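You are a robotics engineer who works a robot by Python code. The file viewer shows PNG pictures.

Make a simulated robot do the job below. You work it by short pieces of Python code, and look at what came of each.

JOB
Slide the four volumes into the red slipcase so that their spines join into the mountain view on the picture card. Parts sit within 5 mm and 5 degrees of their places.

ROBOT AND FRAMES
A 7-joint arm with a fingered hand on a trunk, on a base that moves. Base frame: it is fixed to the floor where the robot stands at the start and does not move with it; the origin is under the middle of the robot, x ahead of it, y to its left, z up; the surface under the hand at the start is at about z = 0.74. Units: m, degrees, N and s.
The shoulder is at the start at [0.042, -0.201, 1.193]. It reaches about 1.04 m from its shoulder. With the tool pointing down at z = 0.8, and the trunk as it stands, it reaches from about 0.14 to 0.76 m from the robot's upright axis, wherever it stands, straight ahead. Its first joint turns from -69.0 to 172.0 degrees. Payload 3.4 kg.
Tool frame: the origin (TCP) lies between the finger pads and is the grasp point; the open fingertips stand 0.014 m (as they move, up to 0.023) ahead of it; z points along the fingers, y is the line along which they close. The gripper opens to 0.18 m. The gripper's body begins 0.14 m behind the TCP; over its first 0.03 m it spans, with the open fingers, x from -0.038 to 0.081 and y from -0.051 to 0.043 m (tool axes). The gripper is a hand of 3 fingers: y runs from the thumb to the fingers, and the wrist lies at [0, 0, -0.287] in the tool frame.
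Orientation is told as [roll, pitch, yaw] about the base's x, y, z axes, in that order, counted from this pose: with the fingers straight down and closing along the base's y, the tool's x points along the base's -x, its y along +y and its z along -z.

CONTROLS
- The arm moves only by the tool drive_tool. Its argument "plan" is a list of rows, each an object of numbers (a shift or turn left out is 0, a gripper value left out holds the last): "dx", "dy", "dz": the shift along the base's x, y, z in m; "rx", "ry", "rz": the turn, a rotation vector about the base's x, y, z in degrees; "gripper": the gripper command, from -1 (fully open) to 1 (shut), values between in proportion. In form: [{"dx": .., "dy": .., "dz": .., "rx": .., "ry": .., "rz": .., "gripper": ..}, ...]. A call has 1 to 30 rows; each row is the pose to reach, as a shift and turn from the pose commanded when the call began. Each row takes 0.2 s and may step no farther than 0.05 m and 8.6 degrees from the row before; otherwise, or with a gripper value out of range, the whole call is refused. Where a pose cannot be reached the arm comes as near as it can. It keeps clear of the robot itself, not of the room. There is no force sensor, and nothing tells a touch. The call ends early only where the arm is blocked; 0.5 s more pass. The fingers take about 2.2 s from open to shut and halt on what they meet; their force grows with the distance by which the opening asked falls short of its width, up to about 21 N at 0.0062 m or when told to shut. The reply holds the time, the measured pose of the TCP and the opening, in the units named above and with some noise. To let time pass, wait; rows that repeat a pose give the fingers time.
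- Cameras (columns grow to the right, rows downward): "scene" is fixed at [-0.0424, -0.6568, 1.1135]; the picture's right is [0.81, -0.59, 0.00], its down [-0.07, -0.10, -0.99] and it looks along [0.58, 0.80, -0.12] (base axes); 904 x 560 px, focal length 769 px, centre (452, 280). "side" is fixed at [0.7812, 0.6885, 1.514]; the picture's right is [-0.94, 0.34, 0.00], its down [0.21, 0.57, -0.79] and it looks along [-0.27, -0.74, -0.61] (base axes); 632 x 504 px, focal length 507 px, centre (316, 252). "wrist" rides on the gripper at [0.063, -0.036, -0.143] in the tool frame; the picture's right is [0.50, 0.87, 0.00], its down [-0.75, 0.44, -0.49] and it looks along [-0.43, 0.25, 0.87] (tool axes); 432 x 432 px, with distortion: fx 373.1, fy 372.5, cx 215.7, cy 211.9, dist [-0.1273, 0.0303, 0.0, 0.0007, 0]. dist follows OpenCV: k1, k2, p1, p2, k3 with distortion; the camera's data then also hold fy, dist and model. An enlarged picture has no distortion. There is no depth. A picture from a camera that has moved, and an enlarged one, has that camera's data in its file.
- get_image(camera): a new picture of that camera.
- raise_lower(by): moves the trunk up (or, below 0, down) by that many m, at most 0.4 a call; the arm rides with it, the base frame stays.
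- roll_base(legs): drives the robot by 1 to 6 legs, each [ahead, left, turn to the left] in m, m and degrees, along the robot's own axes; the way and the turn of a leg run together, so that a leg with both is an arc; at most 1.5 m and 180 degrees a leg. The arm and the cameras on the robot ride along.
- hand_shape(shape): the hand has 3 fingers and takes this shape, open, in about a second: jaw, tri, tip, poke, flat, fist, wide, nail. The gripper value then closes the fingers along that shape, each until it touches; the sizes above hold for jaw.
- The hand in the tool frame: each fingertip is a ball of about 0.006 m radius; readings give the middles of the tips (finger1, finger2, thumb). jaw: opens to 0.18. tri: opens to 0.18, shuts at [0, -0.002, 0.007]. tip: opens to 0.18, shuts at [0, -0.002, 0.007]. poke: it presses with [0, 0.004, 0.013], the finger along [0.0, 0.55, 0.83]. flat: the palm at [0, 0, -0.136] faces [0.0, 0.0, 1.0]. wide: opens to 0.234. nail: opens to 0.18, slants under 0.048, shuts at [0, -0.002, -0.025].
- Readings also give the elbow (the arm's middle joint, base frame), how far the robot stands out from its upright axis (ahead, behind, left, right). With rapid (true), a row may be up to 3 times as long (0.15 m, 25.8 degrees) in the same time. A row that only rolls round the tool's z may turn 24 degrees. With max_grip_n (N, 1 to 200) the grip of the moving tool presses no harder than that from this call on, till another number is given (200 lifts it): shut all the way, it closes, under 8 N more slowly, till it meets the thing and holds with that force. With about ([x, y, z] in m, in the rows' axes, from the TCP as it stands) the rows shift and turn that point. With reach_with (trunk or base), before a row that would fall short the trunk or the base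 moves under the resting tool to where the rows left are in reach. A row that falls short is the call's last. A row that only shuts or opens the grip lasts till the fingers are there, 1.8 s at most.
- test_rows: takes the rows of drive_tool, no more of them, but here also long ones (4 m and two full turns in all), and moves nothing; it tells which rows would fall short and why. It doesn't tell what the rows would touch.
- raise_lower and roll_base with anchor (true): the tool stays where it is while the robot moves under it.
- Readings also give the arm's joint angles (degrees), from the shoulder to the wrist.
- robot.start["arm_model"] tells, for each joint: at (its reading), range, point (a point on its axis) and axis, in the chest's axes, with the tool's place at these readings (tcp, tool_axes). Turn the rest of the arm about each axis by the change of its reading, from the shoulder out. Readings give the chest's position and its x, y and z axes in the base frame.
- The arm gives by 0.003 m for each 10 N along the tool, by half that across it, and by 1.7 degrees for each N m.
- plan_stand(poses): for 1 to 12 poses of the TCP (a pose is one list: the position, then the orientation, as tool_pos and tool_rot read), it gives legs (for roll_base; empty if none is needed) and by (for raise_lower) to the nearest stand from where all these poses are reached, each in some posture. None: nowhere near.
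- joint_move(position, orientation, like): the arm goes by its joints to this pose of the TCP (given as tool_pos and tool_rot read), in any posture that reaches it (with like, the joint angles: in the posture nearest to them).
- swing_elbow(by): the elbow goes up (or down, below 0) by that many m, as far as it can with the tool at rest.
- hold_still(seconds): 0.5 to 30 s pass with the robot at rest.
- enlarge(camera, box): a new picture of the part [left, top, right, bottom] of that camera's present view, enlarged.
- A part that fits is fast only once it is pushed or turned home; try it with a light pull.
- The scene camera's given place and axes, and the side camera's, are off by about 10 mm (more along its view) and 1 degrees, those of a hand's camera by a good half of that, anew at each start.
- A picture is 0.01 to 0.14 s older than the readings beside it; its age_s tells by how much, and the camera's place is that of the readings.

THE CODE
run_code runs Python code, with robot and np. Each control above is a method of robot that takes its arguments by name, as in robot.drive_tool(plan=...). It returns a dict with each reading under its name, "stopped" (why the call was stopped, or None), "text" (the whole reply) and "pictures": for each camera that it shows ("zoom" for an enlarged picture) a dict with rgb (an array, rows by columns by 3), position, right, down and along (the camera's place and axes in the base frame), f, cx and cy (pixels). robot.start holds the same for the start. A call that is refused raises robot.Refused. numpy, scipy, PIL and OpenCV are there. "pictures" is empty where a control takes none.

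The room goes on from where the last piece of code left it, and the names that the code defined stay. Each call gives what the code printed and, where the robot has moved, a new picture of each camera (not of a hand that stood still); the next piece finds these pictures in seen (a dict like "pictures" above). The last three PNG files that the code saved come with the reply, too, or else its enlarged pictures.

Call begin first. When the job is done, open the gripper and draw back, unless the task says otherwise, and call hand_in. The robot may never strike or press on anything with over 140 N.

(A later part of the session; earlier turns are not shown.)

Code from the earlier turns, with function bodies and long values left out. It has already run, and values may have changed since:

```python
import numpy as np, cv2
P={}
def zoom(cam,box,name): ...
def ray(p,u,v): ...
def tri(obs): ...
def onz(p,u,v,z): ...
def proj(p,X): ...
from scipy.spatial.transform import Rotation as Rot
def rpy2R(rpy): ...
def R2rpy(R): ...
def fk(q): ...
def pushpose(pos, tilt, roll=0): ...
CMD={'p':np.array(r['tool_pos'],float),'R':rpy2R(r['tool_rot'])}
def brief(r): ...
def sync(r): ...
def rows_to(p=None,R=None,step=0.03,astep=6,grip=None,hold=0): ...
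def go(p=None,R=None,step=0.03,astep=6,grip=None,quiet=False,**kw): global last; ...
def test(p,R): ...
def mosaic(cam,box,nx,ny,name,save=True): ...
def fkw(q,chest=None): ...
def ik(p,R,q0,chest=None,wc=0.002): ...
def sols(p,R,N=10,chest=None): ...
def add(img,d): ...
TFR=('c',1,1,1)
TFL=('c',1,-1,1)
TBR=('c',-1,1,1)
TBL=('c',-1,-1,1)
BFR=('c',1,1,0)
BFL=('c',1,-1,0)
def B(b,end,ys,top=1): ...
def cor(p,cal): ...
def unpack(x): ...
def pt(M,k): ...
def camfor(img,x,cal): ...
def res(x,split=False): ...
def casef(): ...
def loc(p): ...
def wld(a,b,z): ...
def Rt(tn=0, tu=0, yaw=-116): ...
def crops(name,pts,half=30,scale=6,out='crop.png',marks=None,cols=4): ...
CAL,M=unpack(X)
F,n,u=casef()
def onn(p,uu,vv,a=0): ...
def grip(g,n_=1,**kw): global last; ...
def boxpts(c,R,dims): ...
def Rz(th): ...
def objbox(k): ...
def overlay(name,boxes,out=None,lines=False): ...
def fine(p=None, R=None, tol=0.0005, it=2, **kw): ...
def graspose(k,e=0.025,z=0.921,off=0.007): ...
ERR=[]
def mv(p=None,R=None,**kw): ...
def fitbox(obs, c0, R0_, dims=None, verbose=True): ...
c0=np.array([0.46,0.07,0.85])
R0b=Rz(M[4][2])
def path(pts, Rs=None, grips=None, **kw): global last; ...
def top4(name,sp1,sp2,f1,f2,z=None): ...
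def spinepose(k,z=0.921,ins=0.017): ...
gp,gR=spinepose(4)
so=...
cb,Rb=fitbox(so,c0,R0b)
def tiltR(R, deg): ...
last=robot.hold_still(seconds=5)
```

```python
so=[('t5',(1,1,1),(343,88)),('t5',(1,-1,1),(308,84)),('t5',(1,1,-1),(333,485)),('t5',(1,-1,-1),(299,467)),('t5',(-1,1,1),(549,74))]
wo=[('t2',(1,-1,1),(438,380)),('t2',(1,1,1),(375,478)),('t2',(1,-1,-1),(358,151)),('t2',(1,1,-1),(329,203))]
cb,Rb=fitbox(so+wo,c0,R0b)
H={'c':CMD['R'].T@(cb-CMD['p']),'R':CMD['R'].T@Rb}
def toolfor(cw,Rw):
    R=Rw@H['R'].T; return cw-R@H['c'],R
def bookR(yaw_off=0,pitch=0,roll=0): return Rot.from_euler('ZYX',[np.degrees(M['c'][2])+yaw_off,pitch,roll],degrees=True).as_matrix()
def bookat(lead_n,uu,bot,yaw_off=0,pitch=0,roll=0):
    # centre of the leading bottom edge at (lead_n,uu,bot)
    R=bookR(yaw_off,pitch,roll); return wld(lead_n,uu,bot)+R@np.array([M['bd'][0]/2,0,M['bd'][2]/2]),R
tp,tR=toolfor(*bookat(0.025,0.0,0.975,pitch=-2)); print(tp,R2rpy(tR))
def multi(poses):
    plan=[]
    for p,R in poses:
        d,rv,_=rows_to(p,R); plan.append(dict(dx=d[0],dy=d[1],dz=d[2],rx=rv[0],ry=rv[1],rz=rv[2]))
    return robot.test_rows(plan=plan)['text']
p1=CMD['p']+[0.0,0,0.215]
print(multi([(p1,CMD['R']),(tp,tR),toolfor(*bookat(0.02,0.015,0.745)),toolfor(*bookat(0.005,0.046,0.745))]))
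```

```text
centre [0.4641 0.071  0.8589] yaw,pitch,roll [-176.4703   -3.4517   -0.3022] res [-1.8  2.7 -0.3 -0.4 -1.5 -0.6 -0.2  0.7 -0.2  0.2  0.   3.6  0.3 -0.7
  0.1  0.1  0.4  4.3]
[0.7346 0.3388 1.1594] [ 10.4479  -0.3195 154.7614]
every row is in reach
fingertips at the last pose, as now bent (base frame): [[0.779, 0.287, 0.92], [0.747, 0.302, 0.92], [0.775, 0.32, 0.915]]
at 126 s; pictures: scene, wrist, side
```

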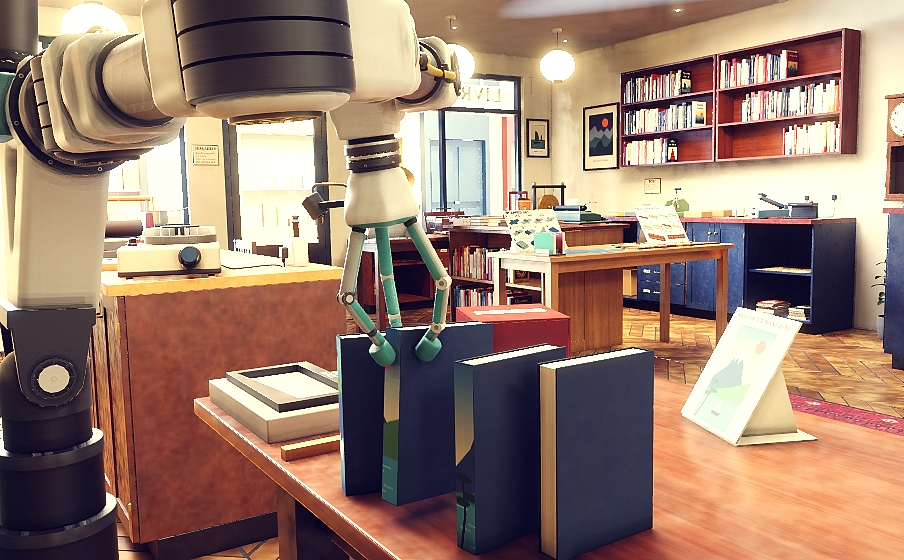

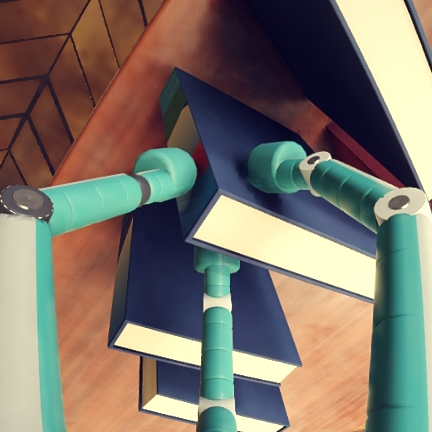

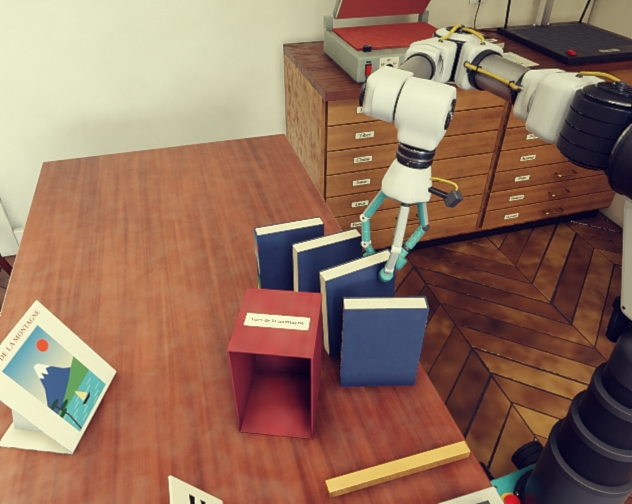

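```python
def smooth(p=None,R=None,N=15,**kw):
    p=CMD['p'] if p is None else np.array(p,float); R=CMD['R'] if R is None else (rpy2R(R) if np.ndim(R)==1 else R)
    d,rv,_=rows_to(p,R); s=(1-np.cos(np.linspace(0,np.pi,N+1)[1:]))/2
    path([CMD['p']+d*a for a in s],[Rot.from_rotvec(rv*a,degrees=True).as_matrix()@CMD['R'] for a in s],**kw)
    ERR.append(np.r_[np.array(last['tool_pos'])-CMD['p'],Rot.from_matrix(rpy2R(last['tool_rot'])@CMD['R'].T).as_rotvec(degrees=True)])
smooth(p1,N=16); print(last['fingertips'])
```

```text
t 129.2 pos [0.4114, 0.0678, 1.158] rot [8.7, 0.3, -85.5] w 0.0295 q [111.7, 79.8, -67.1, 124.3, -68.2, 114.9, -134.3] stop None
[[0.0178, 0.0125, 0.0066], [-0.0181, 0.0114, 0.0077], [0.0008, -0.0164, 0.0054]]
at 129 s; pictures: scene, wrist, side
```

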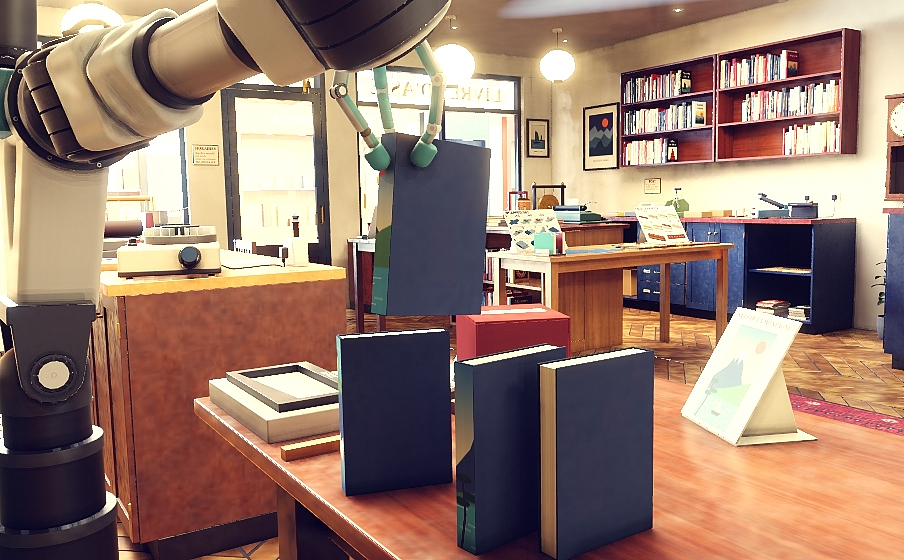

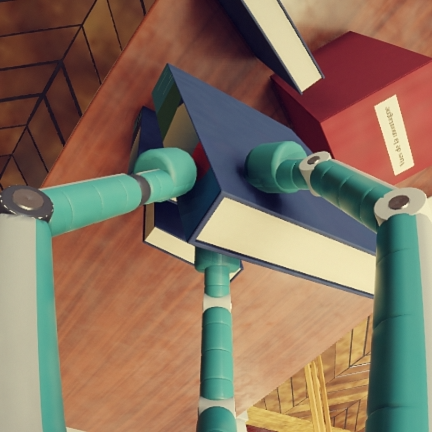

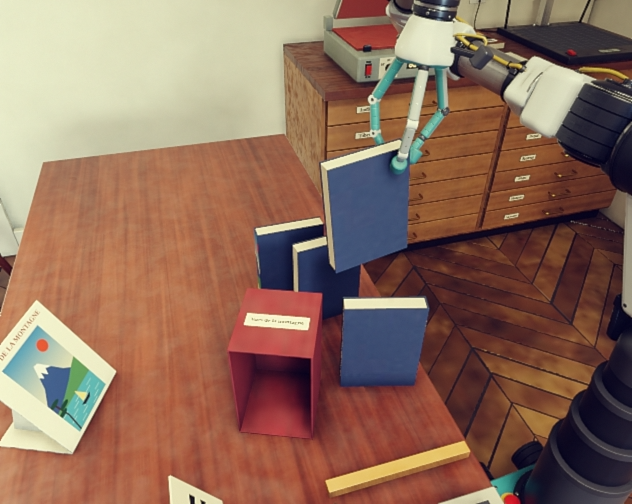

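```python
tp,tR=toolfor(*bookat(0.03,0.0,0.978,pitch=-3.4))
smooth(tp,tR,N=30); print(last['fingertips'])
mosaic('wrist',[0,0,432,432],2,2,'t2')
```

```text
t 135.8 pos [0.7344, 0.3398, 1.1653] rot [8.5, -0.1, 155.0] w 0.03 q [119.6, 7.7, -106.8, 42.1, -67.9, 108.1, -32.7] stop None
[[0.0178, 0.0125, 0.0066], [-0.0181, 0.0114, 0.0077], [0.0005, -0.0159, 0.0056]]
t2 (866, 866, 3) 684.5 433.2 424.0 [684, 686, 681, 682] posstd [0. 0. 0.]
at 136 s; pictures: scene, wrist, side, t2.png
```

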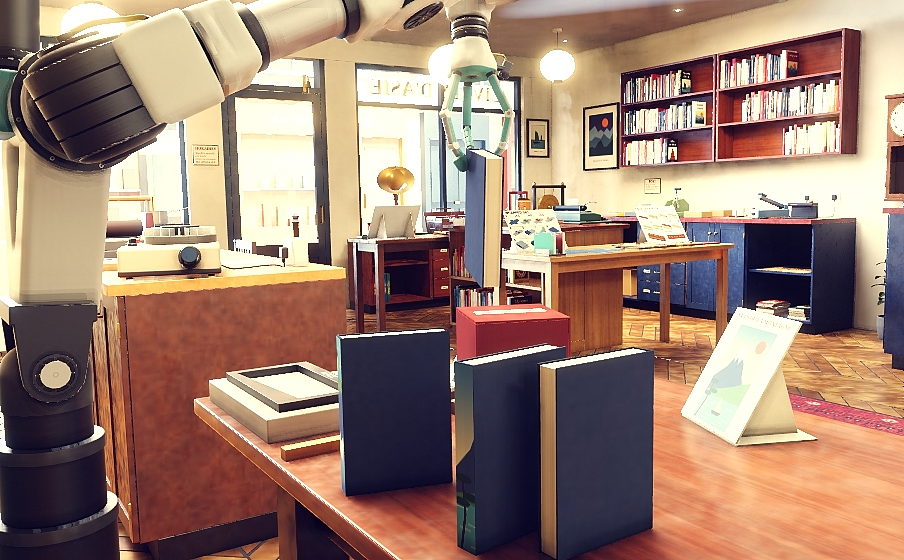

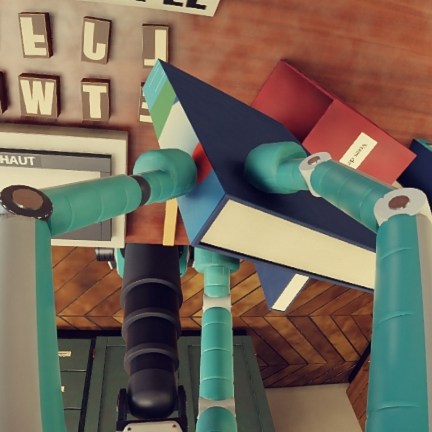

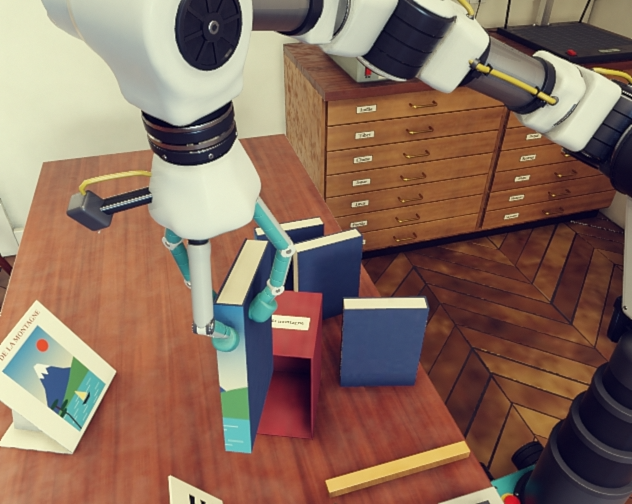

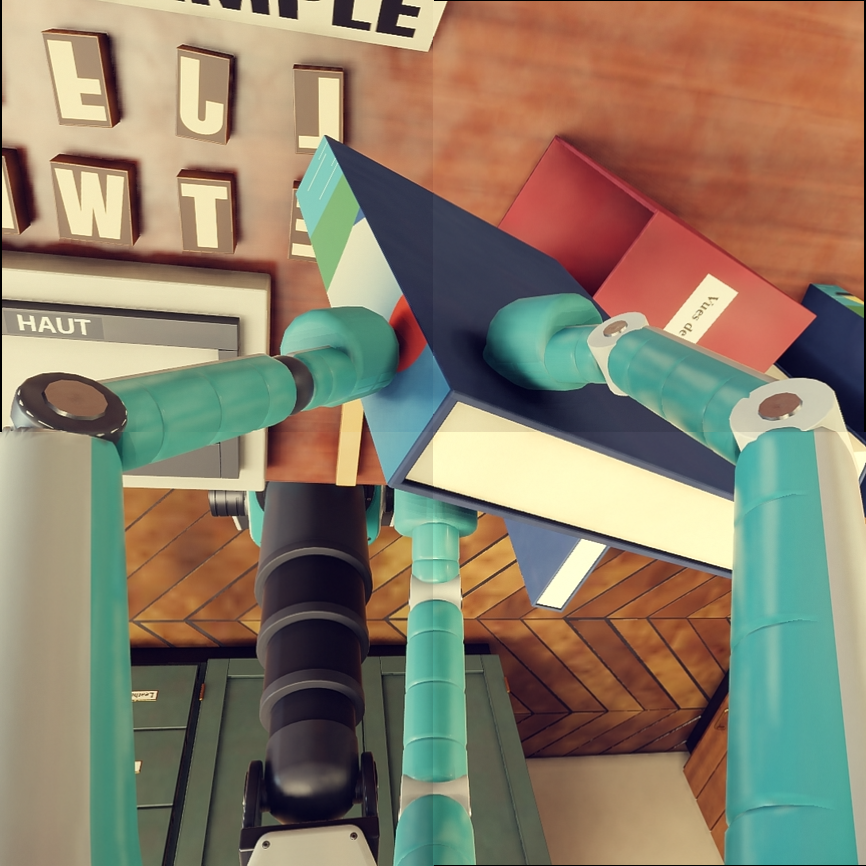

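```python
mosaic('side',[180,225,340,465],1,2,'t3')
mosaic('scene',[420,130,560,300],1,1,'t4')
```

```text
t3 (978, 632, 3) 2001.0 537.2 121.7 [2001, 2001] posstd [0. 0. 0.]
t4 (560, 904, 3) 2534.1 326.8 494.1 [2534] posstd [0. 0. 0.]
at 136 s; pictures: t3.png, t4.png
```

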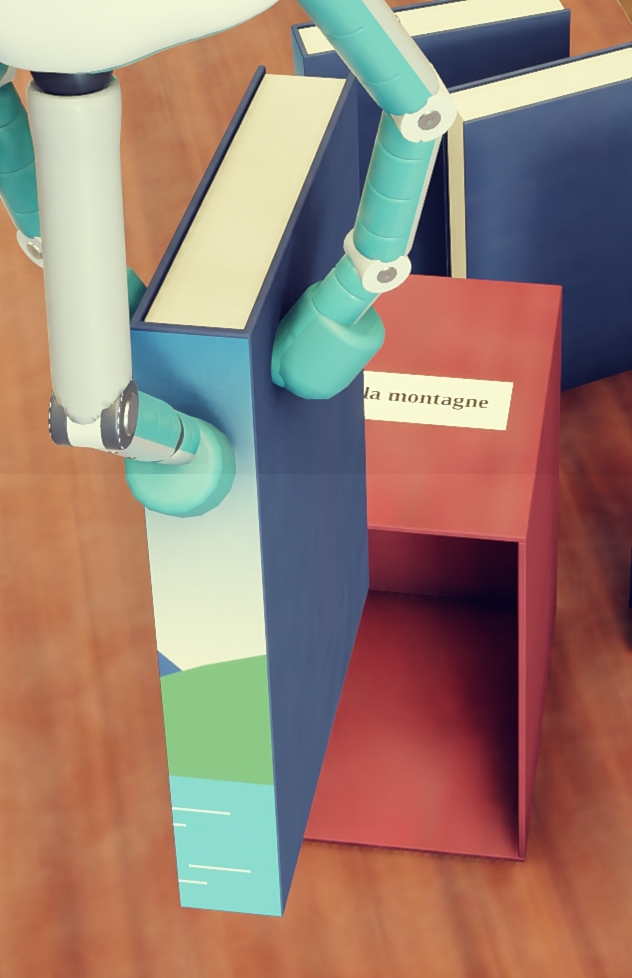

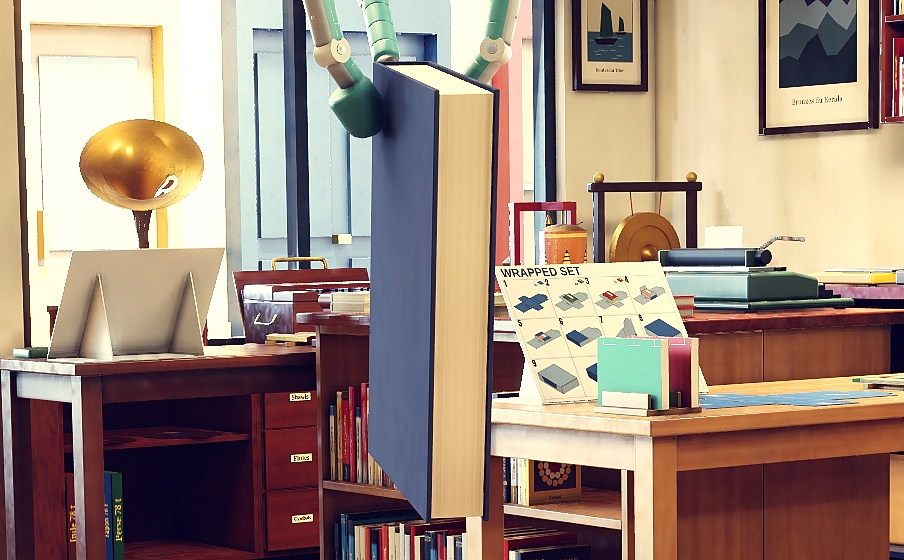

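```python
def report(cb,Rb):
    e=Rot.from_matrix(Rz(M['c'][2]).T@Rb).as_euler('ZYX',degrees=True); print('rel yaw,pitch,roll',e)
    b=np.array([loc(x) for x in boxpts(cb,Rb,M['bd'])])
    for nm,i in [('spine R top',0),('spine R bot',1),('spine L top',2),('spine L bot',3),('fore R top',4),('fore R bot',5),('fore L top',6),('fore L bot',7)]: print('  ',nm,b[i])
def sethold(cb,Rb):
    H['c']=CMD['R'].T@(cb-CMD['p']); H['R']=CMD['R'].T@Rb; print('hold',H['c'],Rot.from_matrix(H['R']).as_euler('ZYX',degrees=True))
def pred(): return CMD['p']+CMD['R']@H['c'],CMD['R']@H['R']
sd_=[('t3',(1,-1,1),(129,329)),('t3',(1,1,1),(250,337)),('t3',(1,-1,-1),(181,907)),('t3',(1,1,-1),(282,917)),('t3',(-1,-1,1),(259,65)),('t3',(-1,1,1),(356,70)),('t3',(-1,1,-1),(369,590))]
so=[('t4',(-1,1,1),(434,91)),('t4',(-1,-1,1),(499,89)),('t4',(-1,1,-1),(425,522)),('t4',(-1,-1,-1),(489,521)),('t4',(1,1,1),(374,62)),('t4',(1,1,-1),(368,451))]
wo=[('t2',(1,-1,1),(453,388)),('t2',(1,1,1),(391,489)),('t2',(1,-1,-1),(325,135)),('t2',(1,1,-1),(296,192))]
fitbox(sd_,*pred()); fitbox(so,*pred()); fitbox(wo,*pred()); fitbox(sd_+so,*pred())
cb,Rb=fitbox(sd_+so+wo,*pred()); report(cb,Rb); print(H); sethold(cb,Rb)
```

```text
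centre [0.7148 0.2988 1.0795] yaw,pitch,roll [64.1242 -8.7914 -0.0529] res [ 0.3 -1.  -1.1  0.2  1.1  0.5 -0.1  0.5  1.1 -0.2 -0.3  1.1 -0.9 -4.6]
centre [0.714  0.2967 1.0771] yaw,pitch,roll [63.9675 -8.9791  0.152 ] res [ 1.  -0.7 -0.8  0.8  1.   0.7 -2.4 -0.7 -0.1 -0.3  0.3  0.3]
centre [0.7169 0.2956 1.0854] yaw,pitch,roll [65.6879 -8.4212  0.5593] res [ 0.6  0.4 -0.6 -0.5 -1.1 -1.4  1.2  2.4]
centre [0.7145 0.2971 1.0773] yaw,pitch,roll [64.0294 -9.0238  0.0635] res [ 0.6 -0.9 -1.6  0.2  1.5  0.  -0.1  0.   1.5  2.9 -0.4  4.1 -0.5 -2.6
  1.1 -0.7 -0.6  0.6  1.7  0.3 -1.7 -1.1 -0.2 -0.6  0.6 -0.2]
centre [0.7141 0.2964 1.0772] yaw,pitch,roll [64.1019 -9.2196  0.0647] res [  2.2  -4.7  -0.1  -3.7   2.3  -2.    0.7  -2.1   2.1   1.6   0.    2.7
  -0.3  -3.3   1.8  -0.2   0.1   1.2   2.    0.8  -1.5  -0.6   0.   -1.1
   0.5  -0.6  -0.6  -4.6  -1.9 -11.7  -1.6  -5.8  -0.5  -3.9]
rel yaw,pitch,roll [ 0.043  -9.2196  0.0647]
   spine R top [ 0.1502 -0.0137  1.1864]
   spine R bot [ 0.182  -0.014   0.9904]
   spine L top [0.1503 0.0151 1.1864]
   spine L bot [0.1821 0.0148 0.9904]
   fore R top [ 0.013  -0.0136  1.1641]
   fore R bot [ 0.0448 -0.0139  0.9681]
   fore L top [0.013  0.0152 1.1641]
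   fore L bot [0.0448 0.0149 0.9681]
{'c': array([-0.0007,  0.0377,  0.0911]), 'R': array([[ 0.0121, -0.9999, -0.006 ],
       [-0.9764, -0.0131,  0.2155],
       [-0.2156,  0.0033, -0.9765]])}
hold [0.     0.0331 0.0944] [-89.3575  18.2704 179.8609]
at 136 s; pictures: none, as the robot has not moved
```

```python
def wristcheck(name='t2'):
    return mosaic('wrist',[216,0,432,216],1,1,name+'b',save=False)
smooth(CMD['p']+[0,0,-0.190]+0.004*n,N=20); print(last['fingertips'])
tp,tR=toolfor(*bookat(0.02,0.003,0.778,pitch=0)); print(tp,R2rpy(tR),test(tp,tR))
smooth(tp,tR,N=14); print(last['fingertips'])
last=robot.hold_still(seconds=0.5)
mosaic('wrist',[0,0,432,432],2,2,'t2')
mosaic('side',[190,330,335,504],1,2,'t3')
mosaic('scene',[430,250,590,370],1,1,'t4')
```

```text
t 140.1 pos [0.7361, 0.3433, 0.9743] rot [8.6, -0.3, 154.9] w 0.03 q [104.7, 12.1, -109.1, 54.9, -74.4, 91.4, -24.7] stop None
[[0.0178, 0.0125, 0.0066], [-0.0181, 0.0114, 0.0077], [0.0005, -0.0159, 0.0056]]
[0.7393 0.3431 0.9565] [ 18.2679  -0.3405 154.669 ] every row is in reach
fingertips at the last pose, as now bent (base frame): [[0.748, 0.323, 0.953], [0.716, 0.339, 0.953], [0.744, 0.355, 0.945]]
t 143.9 pos [0.7386, 0.3429, 0.9547] rot [17.9, -0.3, 154.8] w 0.03 q [102.2, 3.2, -112.9, 42.5, -75.6, 98.2, -28.7] stop None
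[[0.0178, 0.0125, 0.0066], [-0.0181, 0.0114, 0.0077], [0.0005, -0.0159, 0.0056]]
t2 (866, 866, 3) 684.5 433.2 424.0 [684, 686, 681, 682] posstd [0. 0. 0.]
t3 (821, 632, 3) 2208.0 549.2 -277.6 [2208, 2208] posstd [0. 0. 0.]
t4 (560, 904, 3) 3590.0 181.3 140.0 [3590] posstd [0. 0. 0.]
at 144 s; pictures: scene, wrist, side, t2.png, t3.png, t4.png
```

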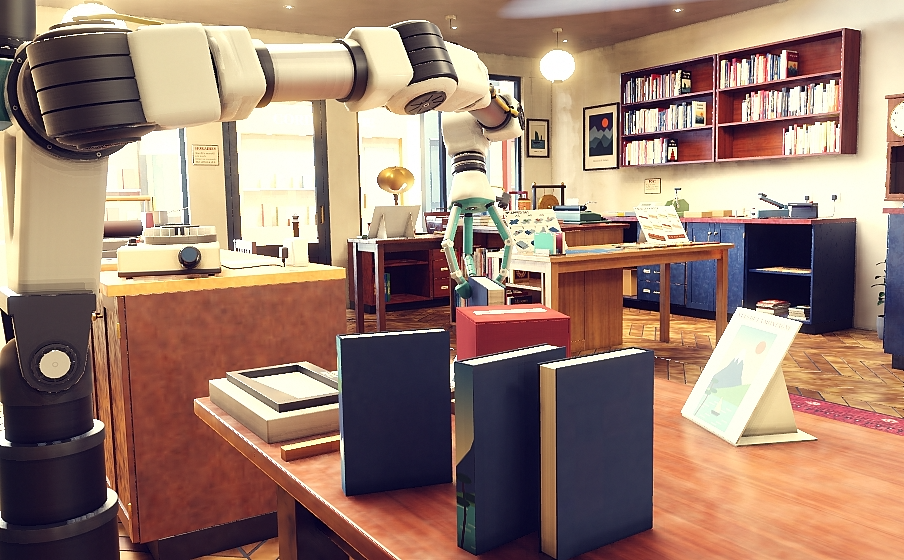

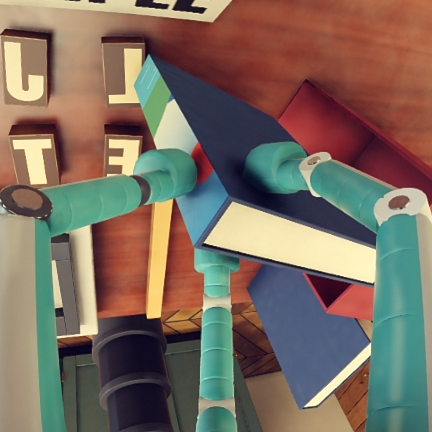

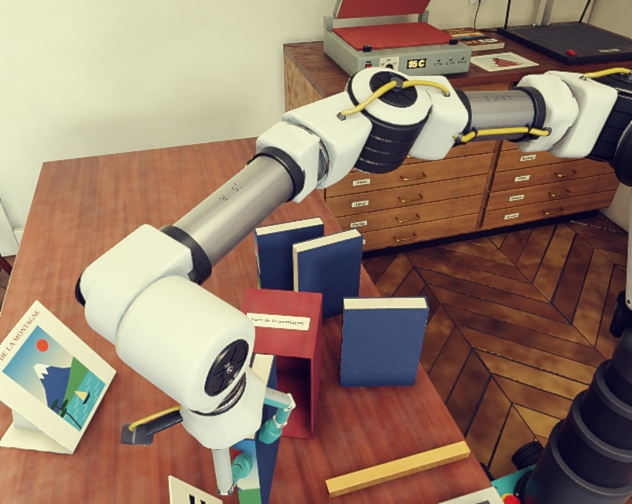

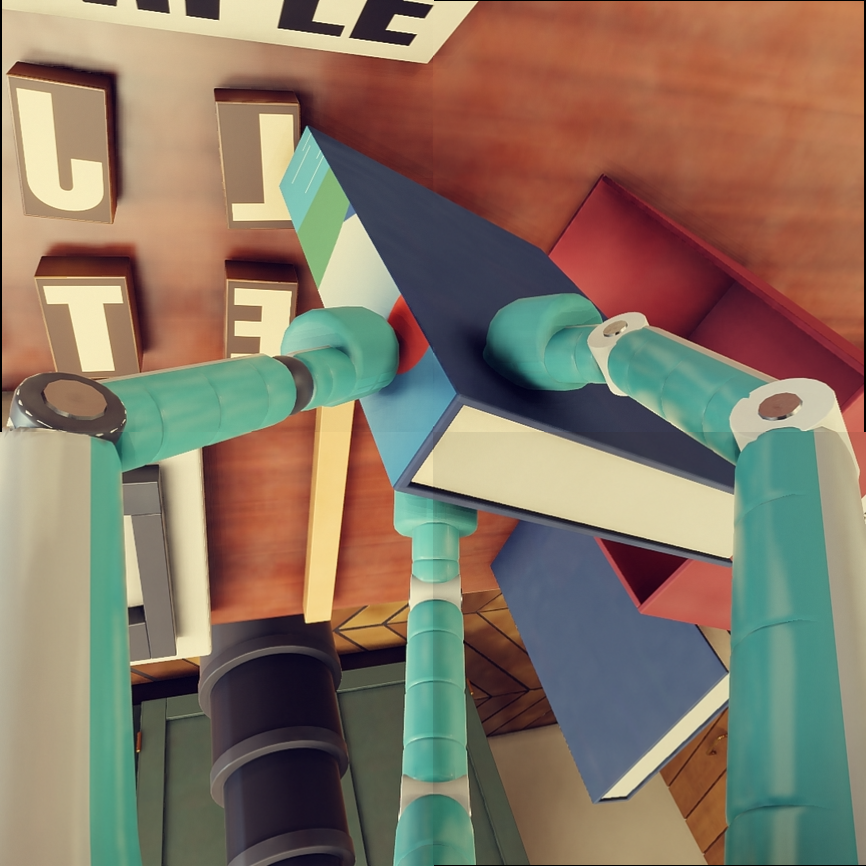

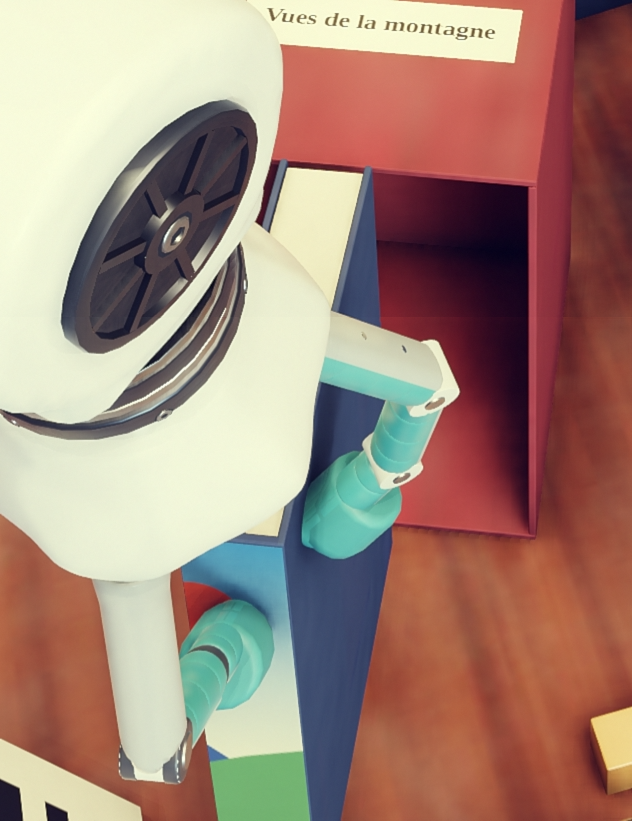

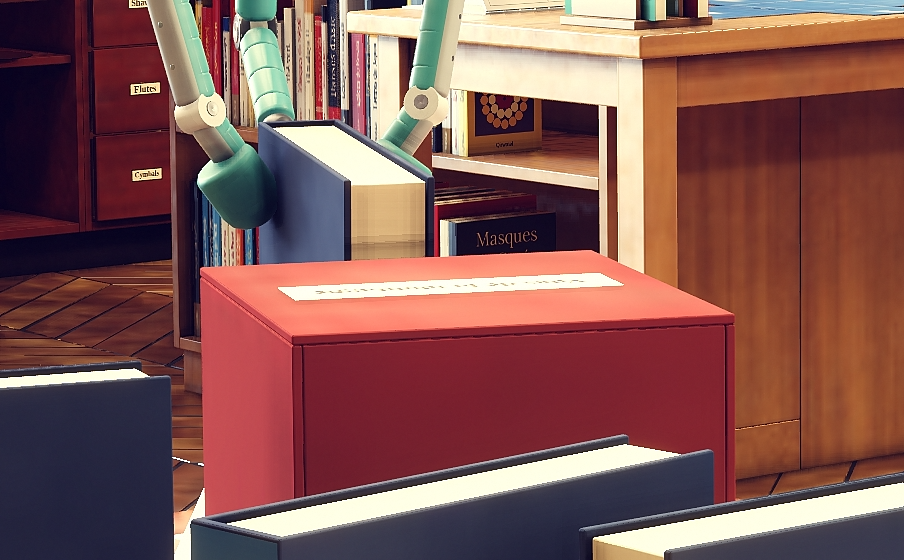

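```python
sd_=[('t3',(1,1,1),(284,546)),('t3',(-1,-1,1),(280,160)),('t3',(-1,1,1),(372,167)),('t3',(-1,1,-1),(392,541))]
so=[('t4',(-1,1,1),(344,180)),('t4',(-1,-1,1),(434,177)),('t4',(1,1,1),(259,122)),('t4',(1,-1,1),(343,120))]
wo=[('t2',(1,-1,1),(460,393)),('t2',(1,1,1),(394,488)),('t2',(1,-1,-1),(308,126)),('t2',(1,1,-1),(279,186))]
cb,Rb=fitbox(sd_+so+wo,*pred()); report(cb,Rb); sethold(cb,Rb)
for nm,k,uv in [('t3',TFR,(537,183)),('t3',BFR,(537,539)),('t4',TFR,(200,268)),('t4',TFL,(589,250)),('t4',TBR,(294,336)),('t4',TBL,(735,314)),('t2',BFL,(604,174))]:
    print(nm,k,proj(cor(P[nm],CAL),pt(M,k))[0]-uv)
print(np.mean(ERR,0))
```

```text
centre [0.7129 0.2912 0.8746] yaw,pitch,roll [64.1152 -2.3396  0.2791] res [ 0.1 -3.4  3.  -1.6 -0.8 -1.5  1.4  0.   2.2  0.4 -0.3  0.2  0.1 -0.3
 -5.2 -0.9 -3.  -0.4 -0.4 -2.1 -0.8 -0.6  0.6 -0.7]
rel yaw,pitch,roll [ 0.0563 -2.3396  0.2791]
   spine R top [ 0.1577 -0.0122  0.9767]
   spine R bot [ 0.1658 -0.0132  0.7784]
   spine L top [0.1577 0.0166 0.9766]
   spine L bot [0.1658 0.0156 0.7782]
   fore R top [ 0.0188 -0.0121  0.971 ]
   fore R bot [ 0.0269 -0.0131  0.7727]
   fore L top [0.0188 0.0167 0.9709]
   fore L bot [0.0269 0.0157 0.7725]
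hold [-0.0012  0.0296  0.096 ] [ -89.4237   20.6099 -179.8809]
t3 ('c', 1, 1, 1) [-0.3681 -0.0932]
t3 ('c', 1, 1, 0) [-1.2717  0.2013]
t4 ('c', 1, 1, 1) [0.0159 0.0931]
t4 ('c', 1, -1, 1) [2.8977 0.2244]
t4 ('c', -1, 1, 1) [-1.9027 -0.0369]
t4 ('c', -1, -1, 1) [-0.273   0.1981]
t2 ('c', 1, -1, 0) [-1.5611 -2.404 ]
[-0.0007 -0.0001 -0.0005  0.0161  0.2041  0.216 ]
at 144 s; pictures: none, as the robot has not moved
```

```python
tp,tR=toolfor(*bookat(0.010,0.015,0.765,pitch=0.3)); print(tp,R2rpy(tR),test(tp,tR))
smooth(tp,tR,N=10); print(last['fingertips'])
last=robot.hold_still(seconds=0.5)
mosaic('wrist',[0,0,432,432],2,2,'t2')
mosaic('side',[190,330,335,504],1,2,'t3')
mosaic('scene',[430,250,590,370],1,1,'t4')
```

```text
[0.7471 0.3298 0.943 ] [ 20.9101  -0.0866 154.5979] every row is in reach
fingertips at the last pose, as now bent (base frame): [[0.756, 0.31, 0.94], [0.724, 0.325, 0.94], [0.751, 0.341, 0.931]]
t 146.6 pos [0.7462, 0.3297, 0.9425] rot [20.2, -0.2, 154.8] w 0.0301 q [100.6, 1.6, -114.4, 38.1, -76.7, 99.0, -31.5] stop None
[[0.0178, 0.0125, 0.0066], [-0.0181, 0.0114, 0.0077], [0.0005, -0.0159, 0.0056]]
t2 (866, 866, 3) 684.5 433.2 424.0 [684, 686, 681, 682] posstd [0. 0. 0.]
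t3 (821, 632, 3) 2208.0 549.2 -277.6 [2208, 2208] posstd [0. 0. 0.]
t4 (560, 904, 3) 3590.0 181.3 140.0 [3590] posstd [0. 0. 0.]
at 147 s; pictures: scene, wrist, side, t2.png, t3.png, t4.png
```

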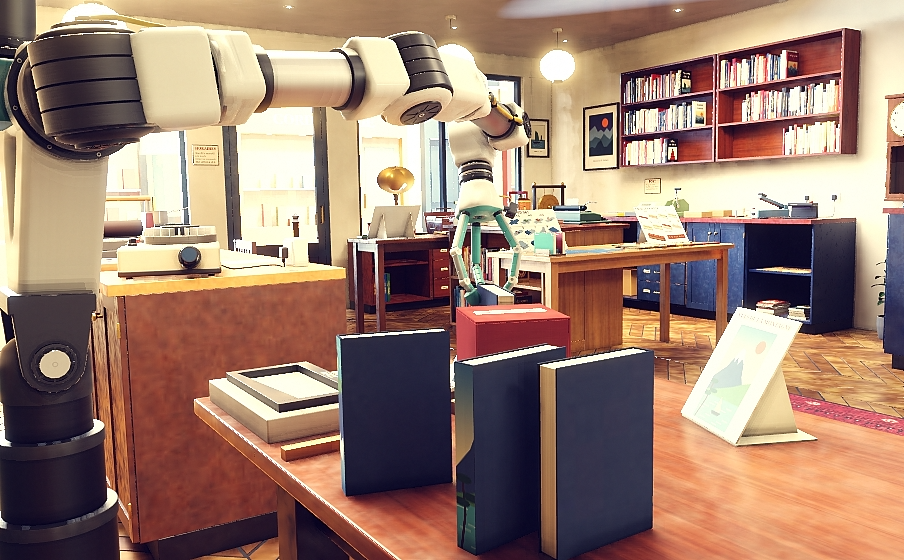

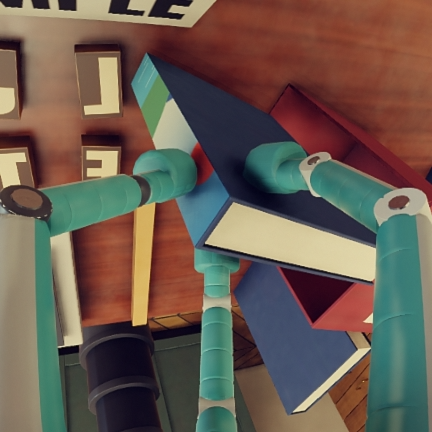

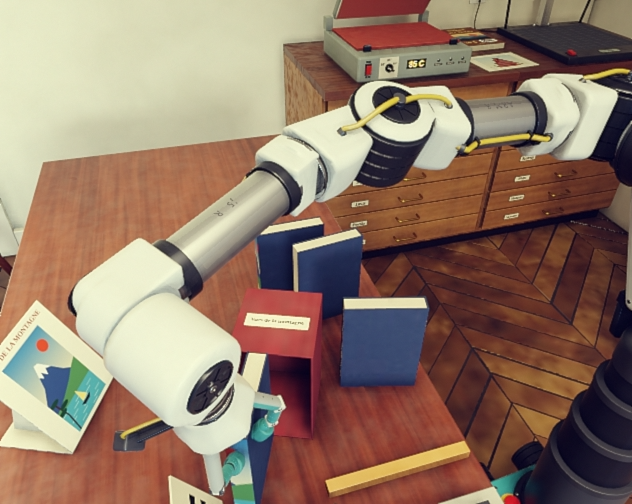

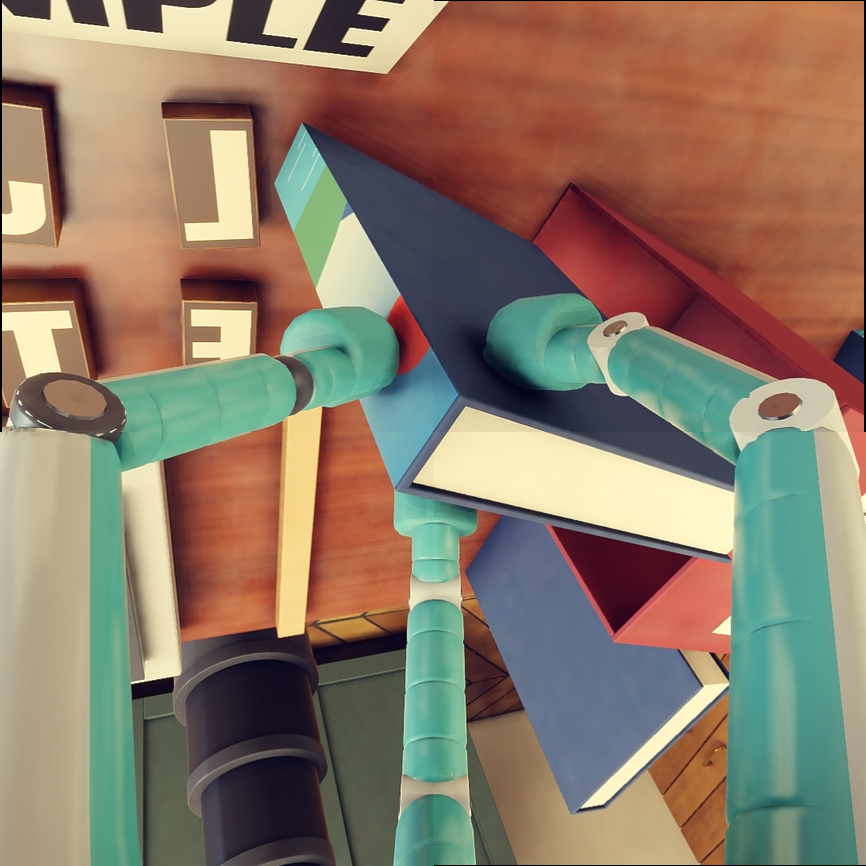

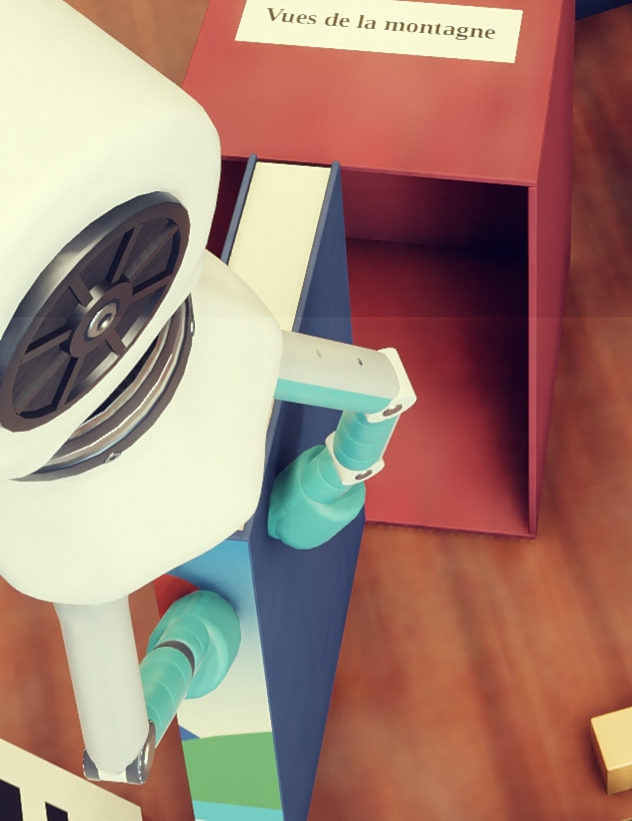

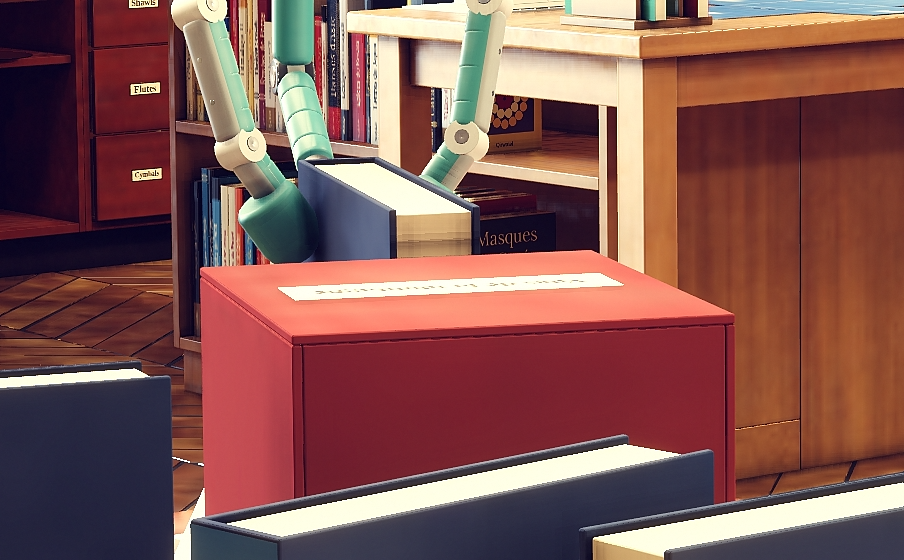

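```python
sd_=[('t3',(1,1,1),(249,541)),('t3',(-1,-1,1),(249,155)),('t3',(-1,1,1),(340,161))]
so=[('t4',(-1,1,1),(389,209)),('t4',(-1,-1,1),(480,205)),('t4',(1,1,1),(297,160)),('t4',(1,-1,1),(380,157))]
wo=[('t2',(1,-1,1),(461,394)),('t2',(1,1,1),(395,489)),('t2',(1,-1,-1),(303,123)),('t2',(1,1,-1),(274,183))]
cb,Rb=fitbox(sd_+so+wo,*pred()); report(cb,Rb); sethold(cb,Rb)
print(loc(tri([(cor(P['t3'],CAL),340,161),(cor(P['t4'],CAL),389,209)])[0]),loc(tri([(cor(P['t3'],CAL),249,155),(cor(P['t4'],CAL),480,205)])[0]))
tp,tR=toolfor(*bookat(0.005,0.015,0.7452,pitch=-0.3)); print(tp-CMD['p'],R2rpy(tR))
smooth(tp,tR,N=8)
last=robot.hold_still(seconds=0.5)
mosaic('wrist',[0,0,432,432],2,2,'t2')
mosaic('side',[225,335,330,460],1,2,'t3')
mosaic('scene',[430,250,590,370],1,1,'t4')
```

```text
centre [0.7192 0.2746 0.8635] yaw,pitch,roll [63.9199 -0.3835  0.1416] res [-1.2 -3.3  3.9 -2.5 -0.7 -1.2  1.9  0.  -1.2  0.5  3.2  0.1 -0.9  0.2
 -3.2  0.8 -0.9 -1.5 -1.1 -0.2  0.2 -0.1]
rel yaw,pitch,roll [-0.1391 -0.3835  0.1416]
   spine R top [0.149  0.0007 0.9633]
   spine R bot [0.1504 0.0002 0.7648]
   spine L top [0.149  0.0295 0.9632]
   spine L bot [0.1503 0.029  0.7647]
   fore R top [0.01   0.0004 0.9624]
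   fore R bot [ 0.0113 -0.0001  0.7638]
   fore L top [0.0099 0.0292 0.9623]
   fore L bot [0.0113 0.0287 0.7638]
hold [-0.0015  0.0293  0.0963] [ -89.2729   21.2931 -179.6855]
[ 0.0105 -0.      0.9624] [0.0112 0.0301 0.9623]
[-0.0027 -0.0054 -0.0188] [ 20.9953   0.054  154.7361]
t 149.1 pos [0.7432, 0.3239, 0.9243] rot [20.7, 0.1, 154.8] w 0.03 q [99.4, 2.4, -114.8, 39.4, -77.3, 97.7, -30.7] stop None
t2 (866, 866, 3) 684.5 433.2 424.0 [684, 686, 681, 682] posstd [0. 0. 0.]
t3 (880, 632, 3) 3049.1 547.7 -435.7 [3049, 3049] posstd [0. 0. 0.]
t4 (560, 904, 3) 3590.0 181.3 140.0 [3590] posstd [0. 0. 0.]
at 150 s; pictures: scene, wrist, side, t2.png, t3.png, t4.png
```

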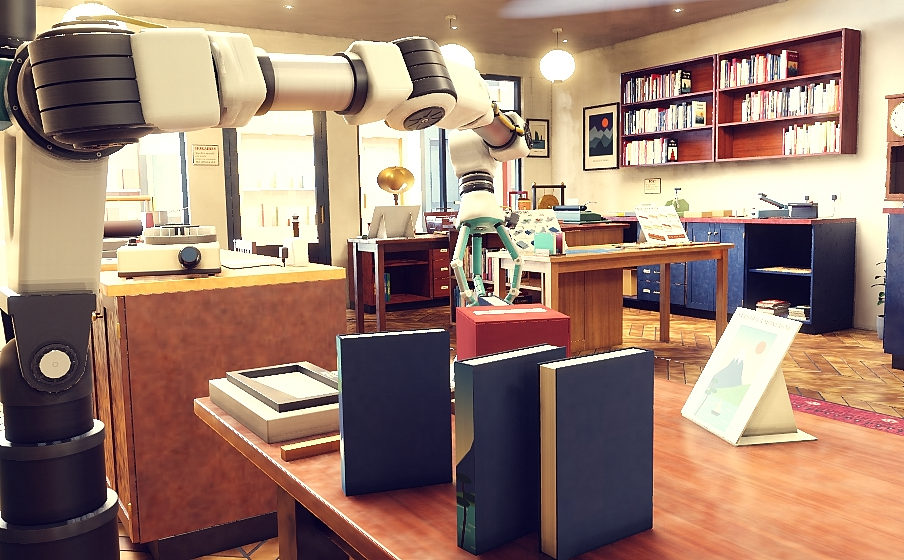

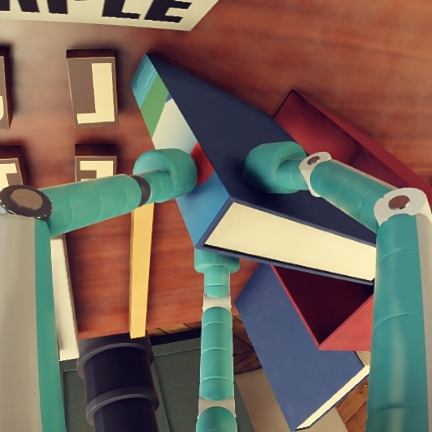

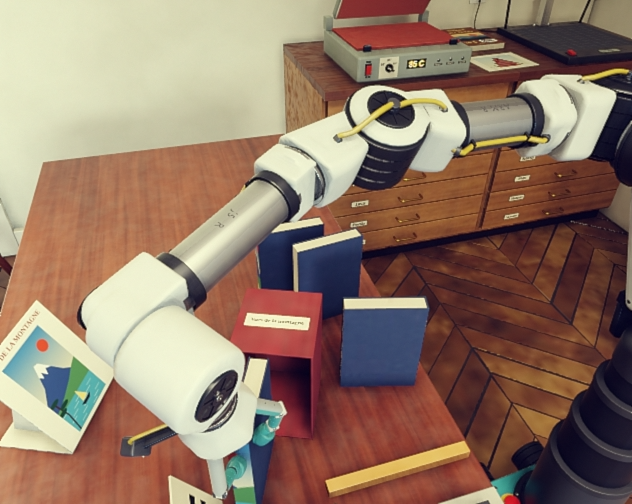

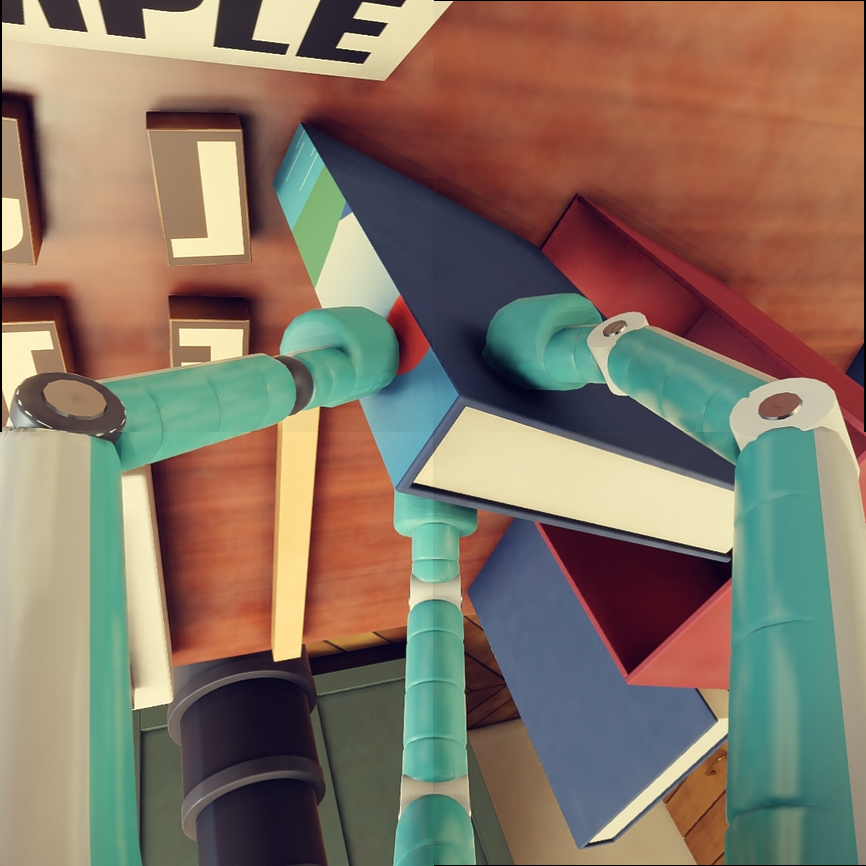

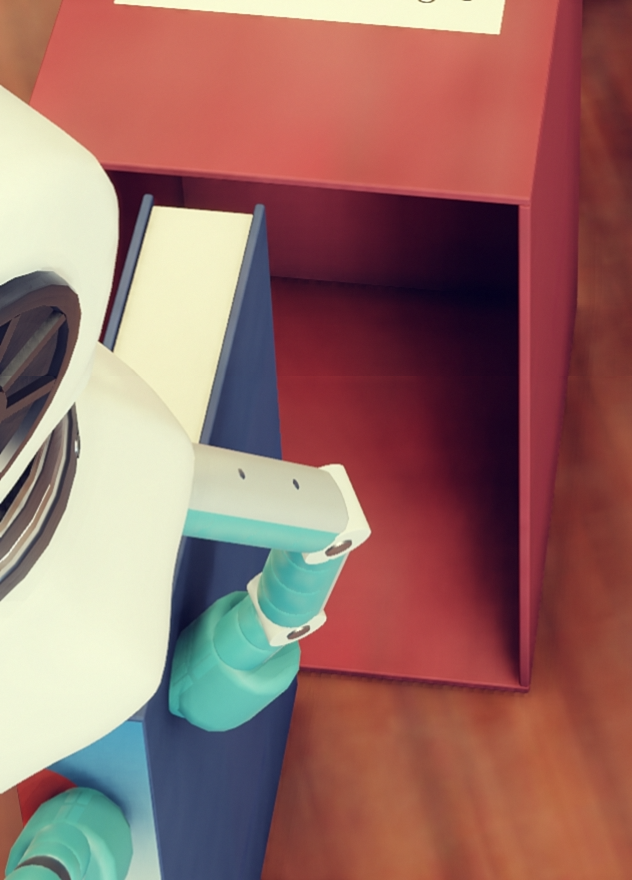

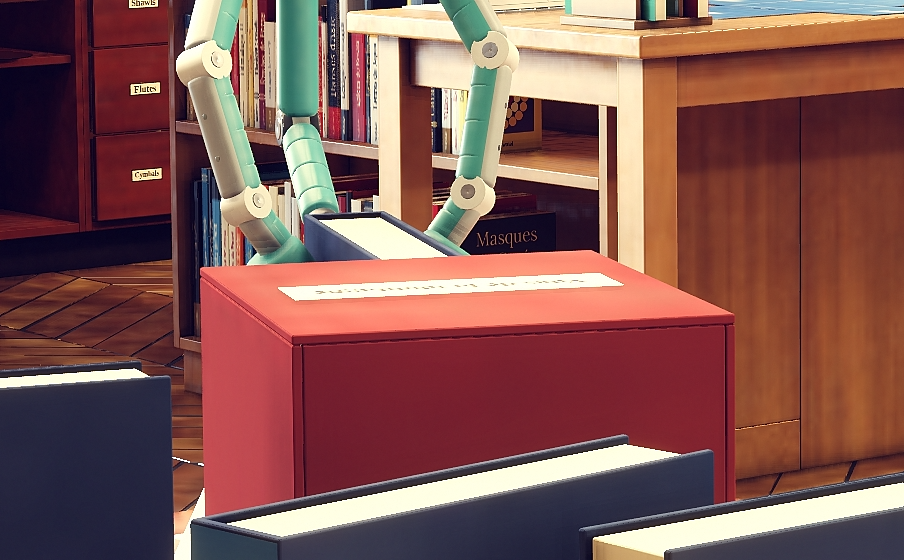

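```python
mv(CMD['p']-0.012*n,step=0.003)
mosaic('side',[225,335,330,460],1,2,'t3')
mosaic('scene',[430,250,590,370],1,1,'t4')
```

```text
t 150.9 pos [0.7385, 0.3137, 0.9242] rot [20.7, 0.1, 154.8] w 0.03 q [100.0, 4.6, -114.7, 43.0, -77.5, 97.2, -29.5] stop None
t3 (880, 632, 3) 3049.1 547.7 -435.7 [3049, 3049] posstd [0. 0. 0.]
t4 (560, 904, 3) 3590.0 181.3 140.0 [3590] posstd [0. 0. 0.]
at 151 s; pictures: scene, wrist, side, t3.png, t4.png
```

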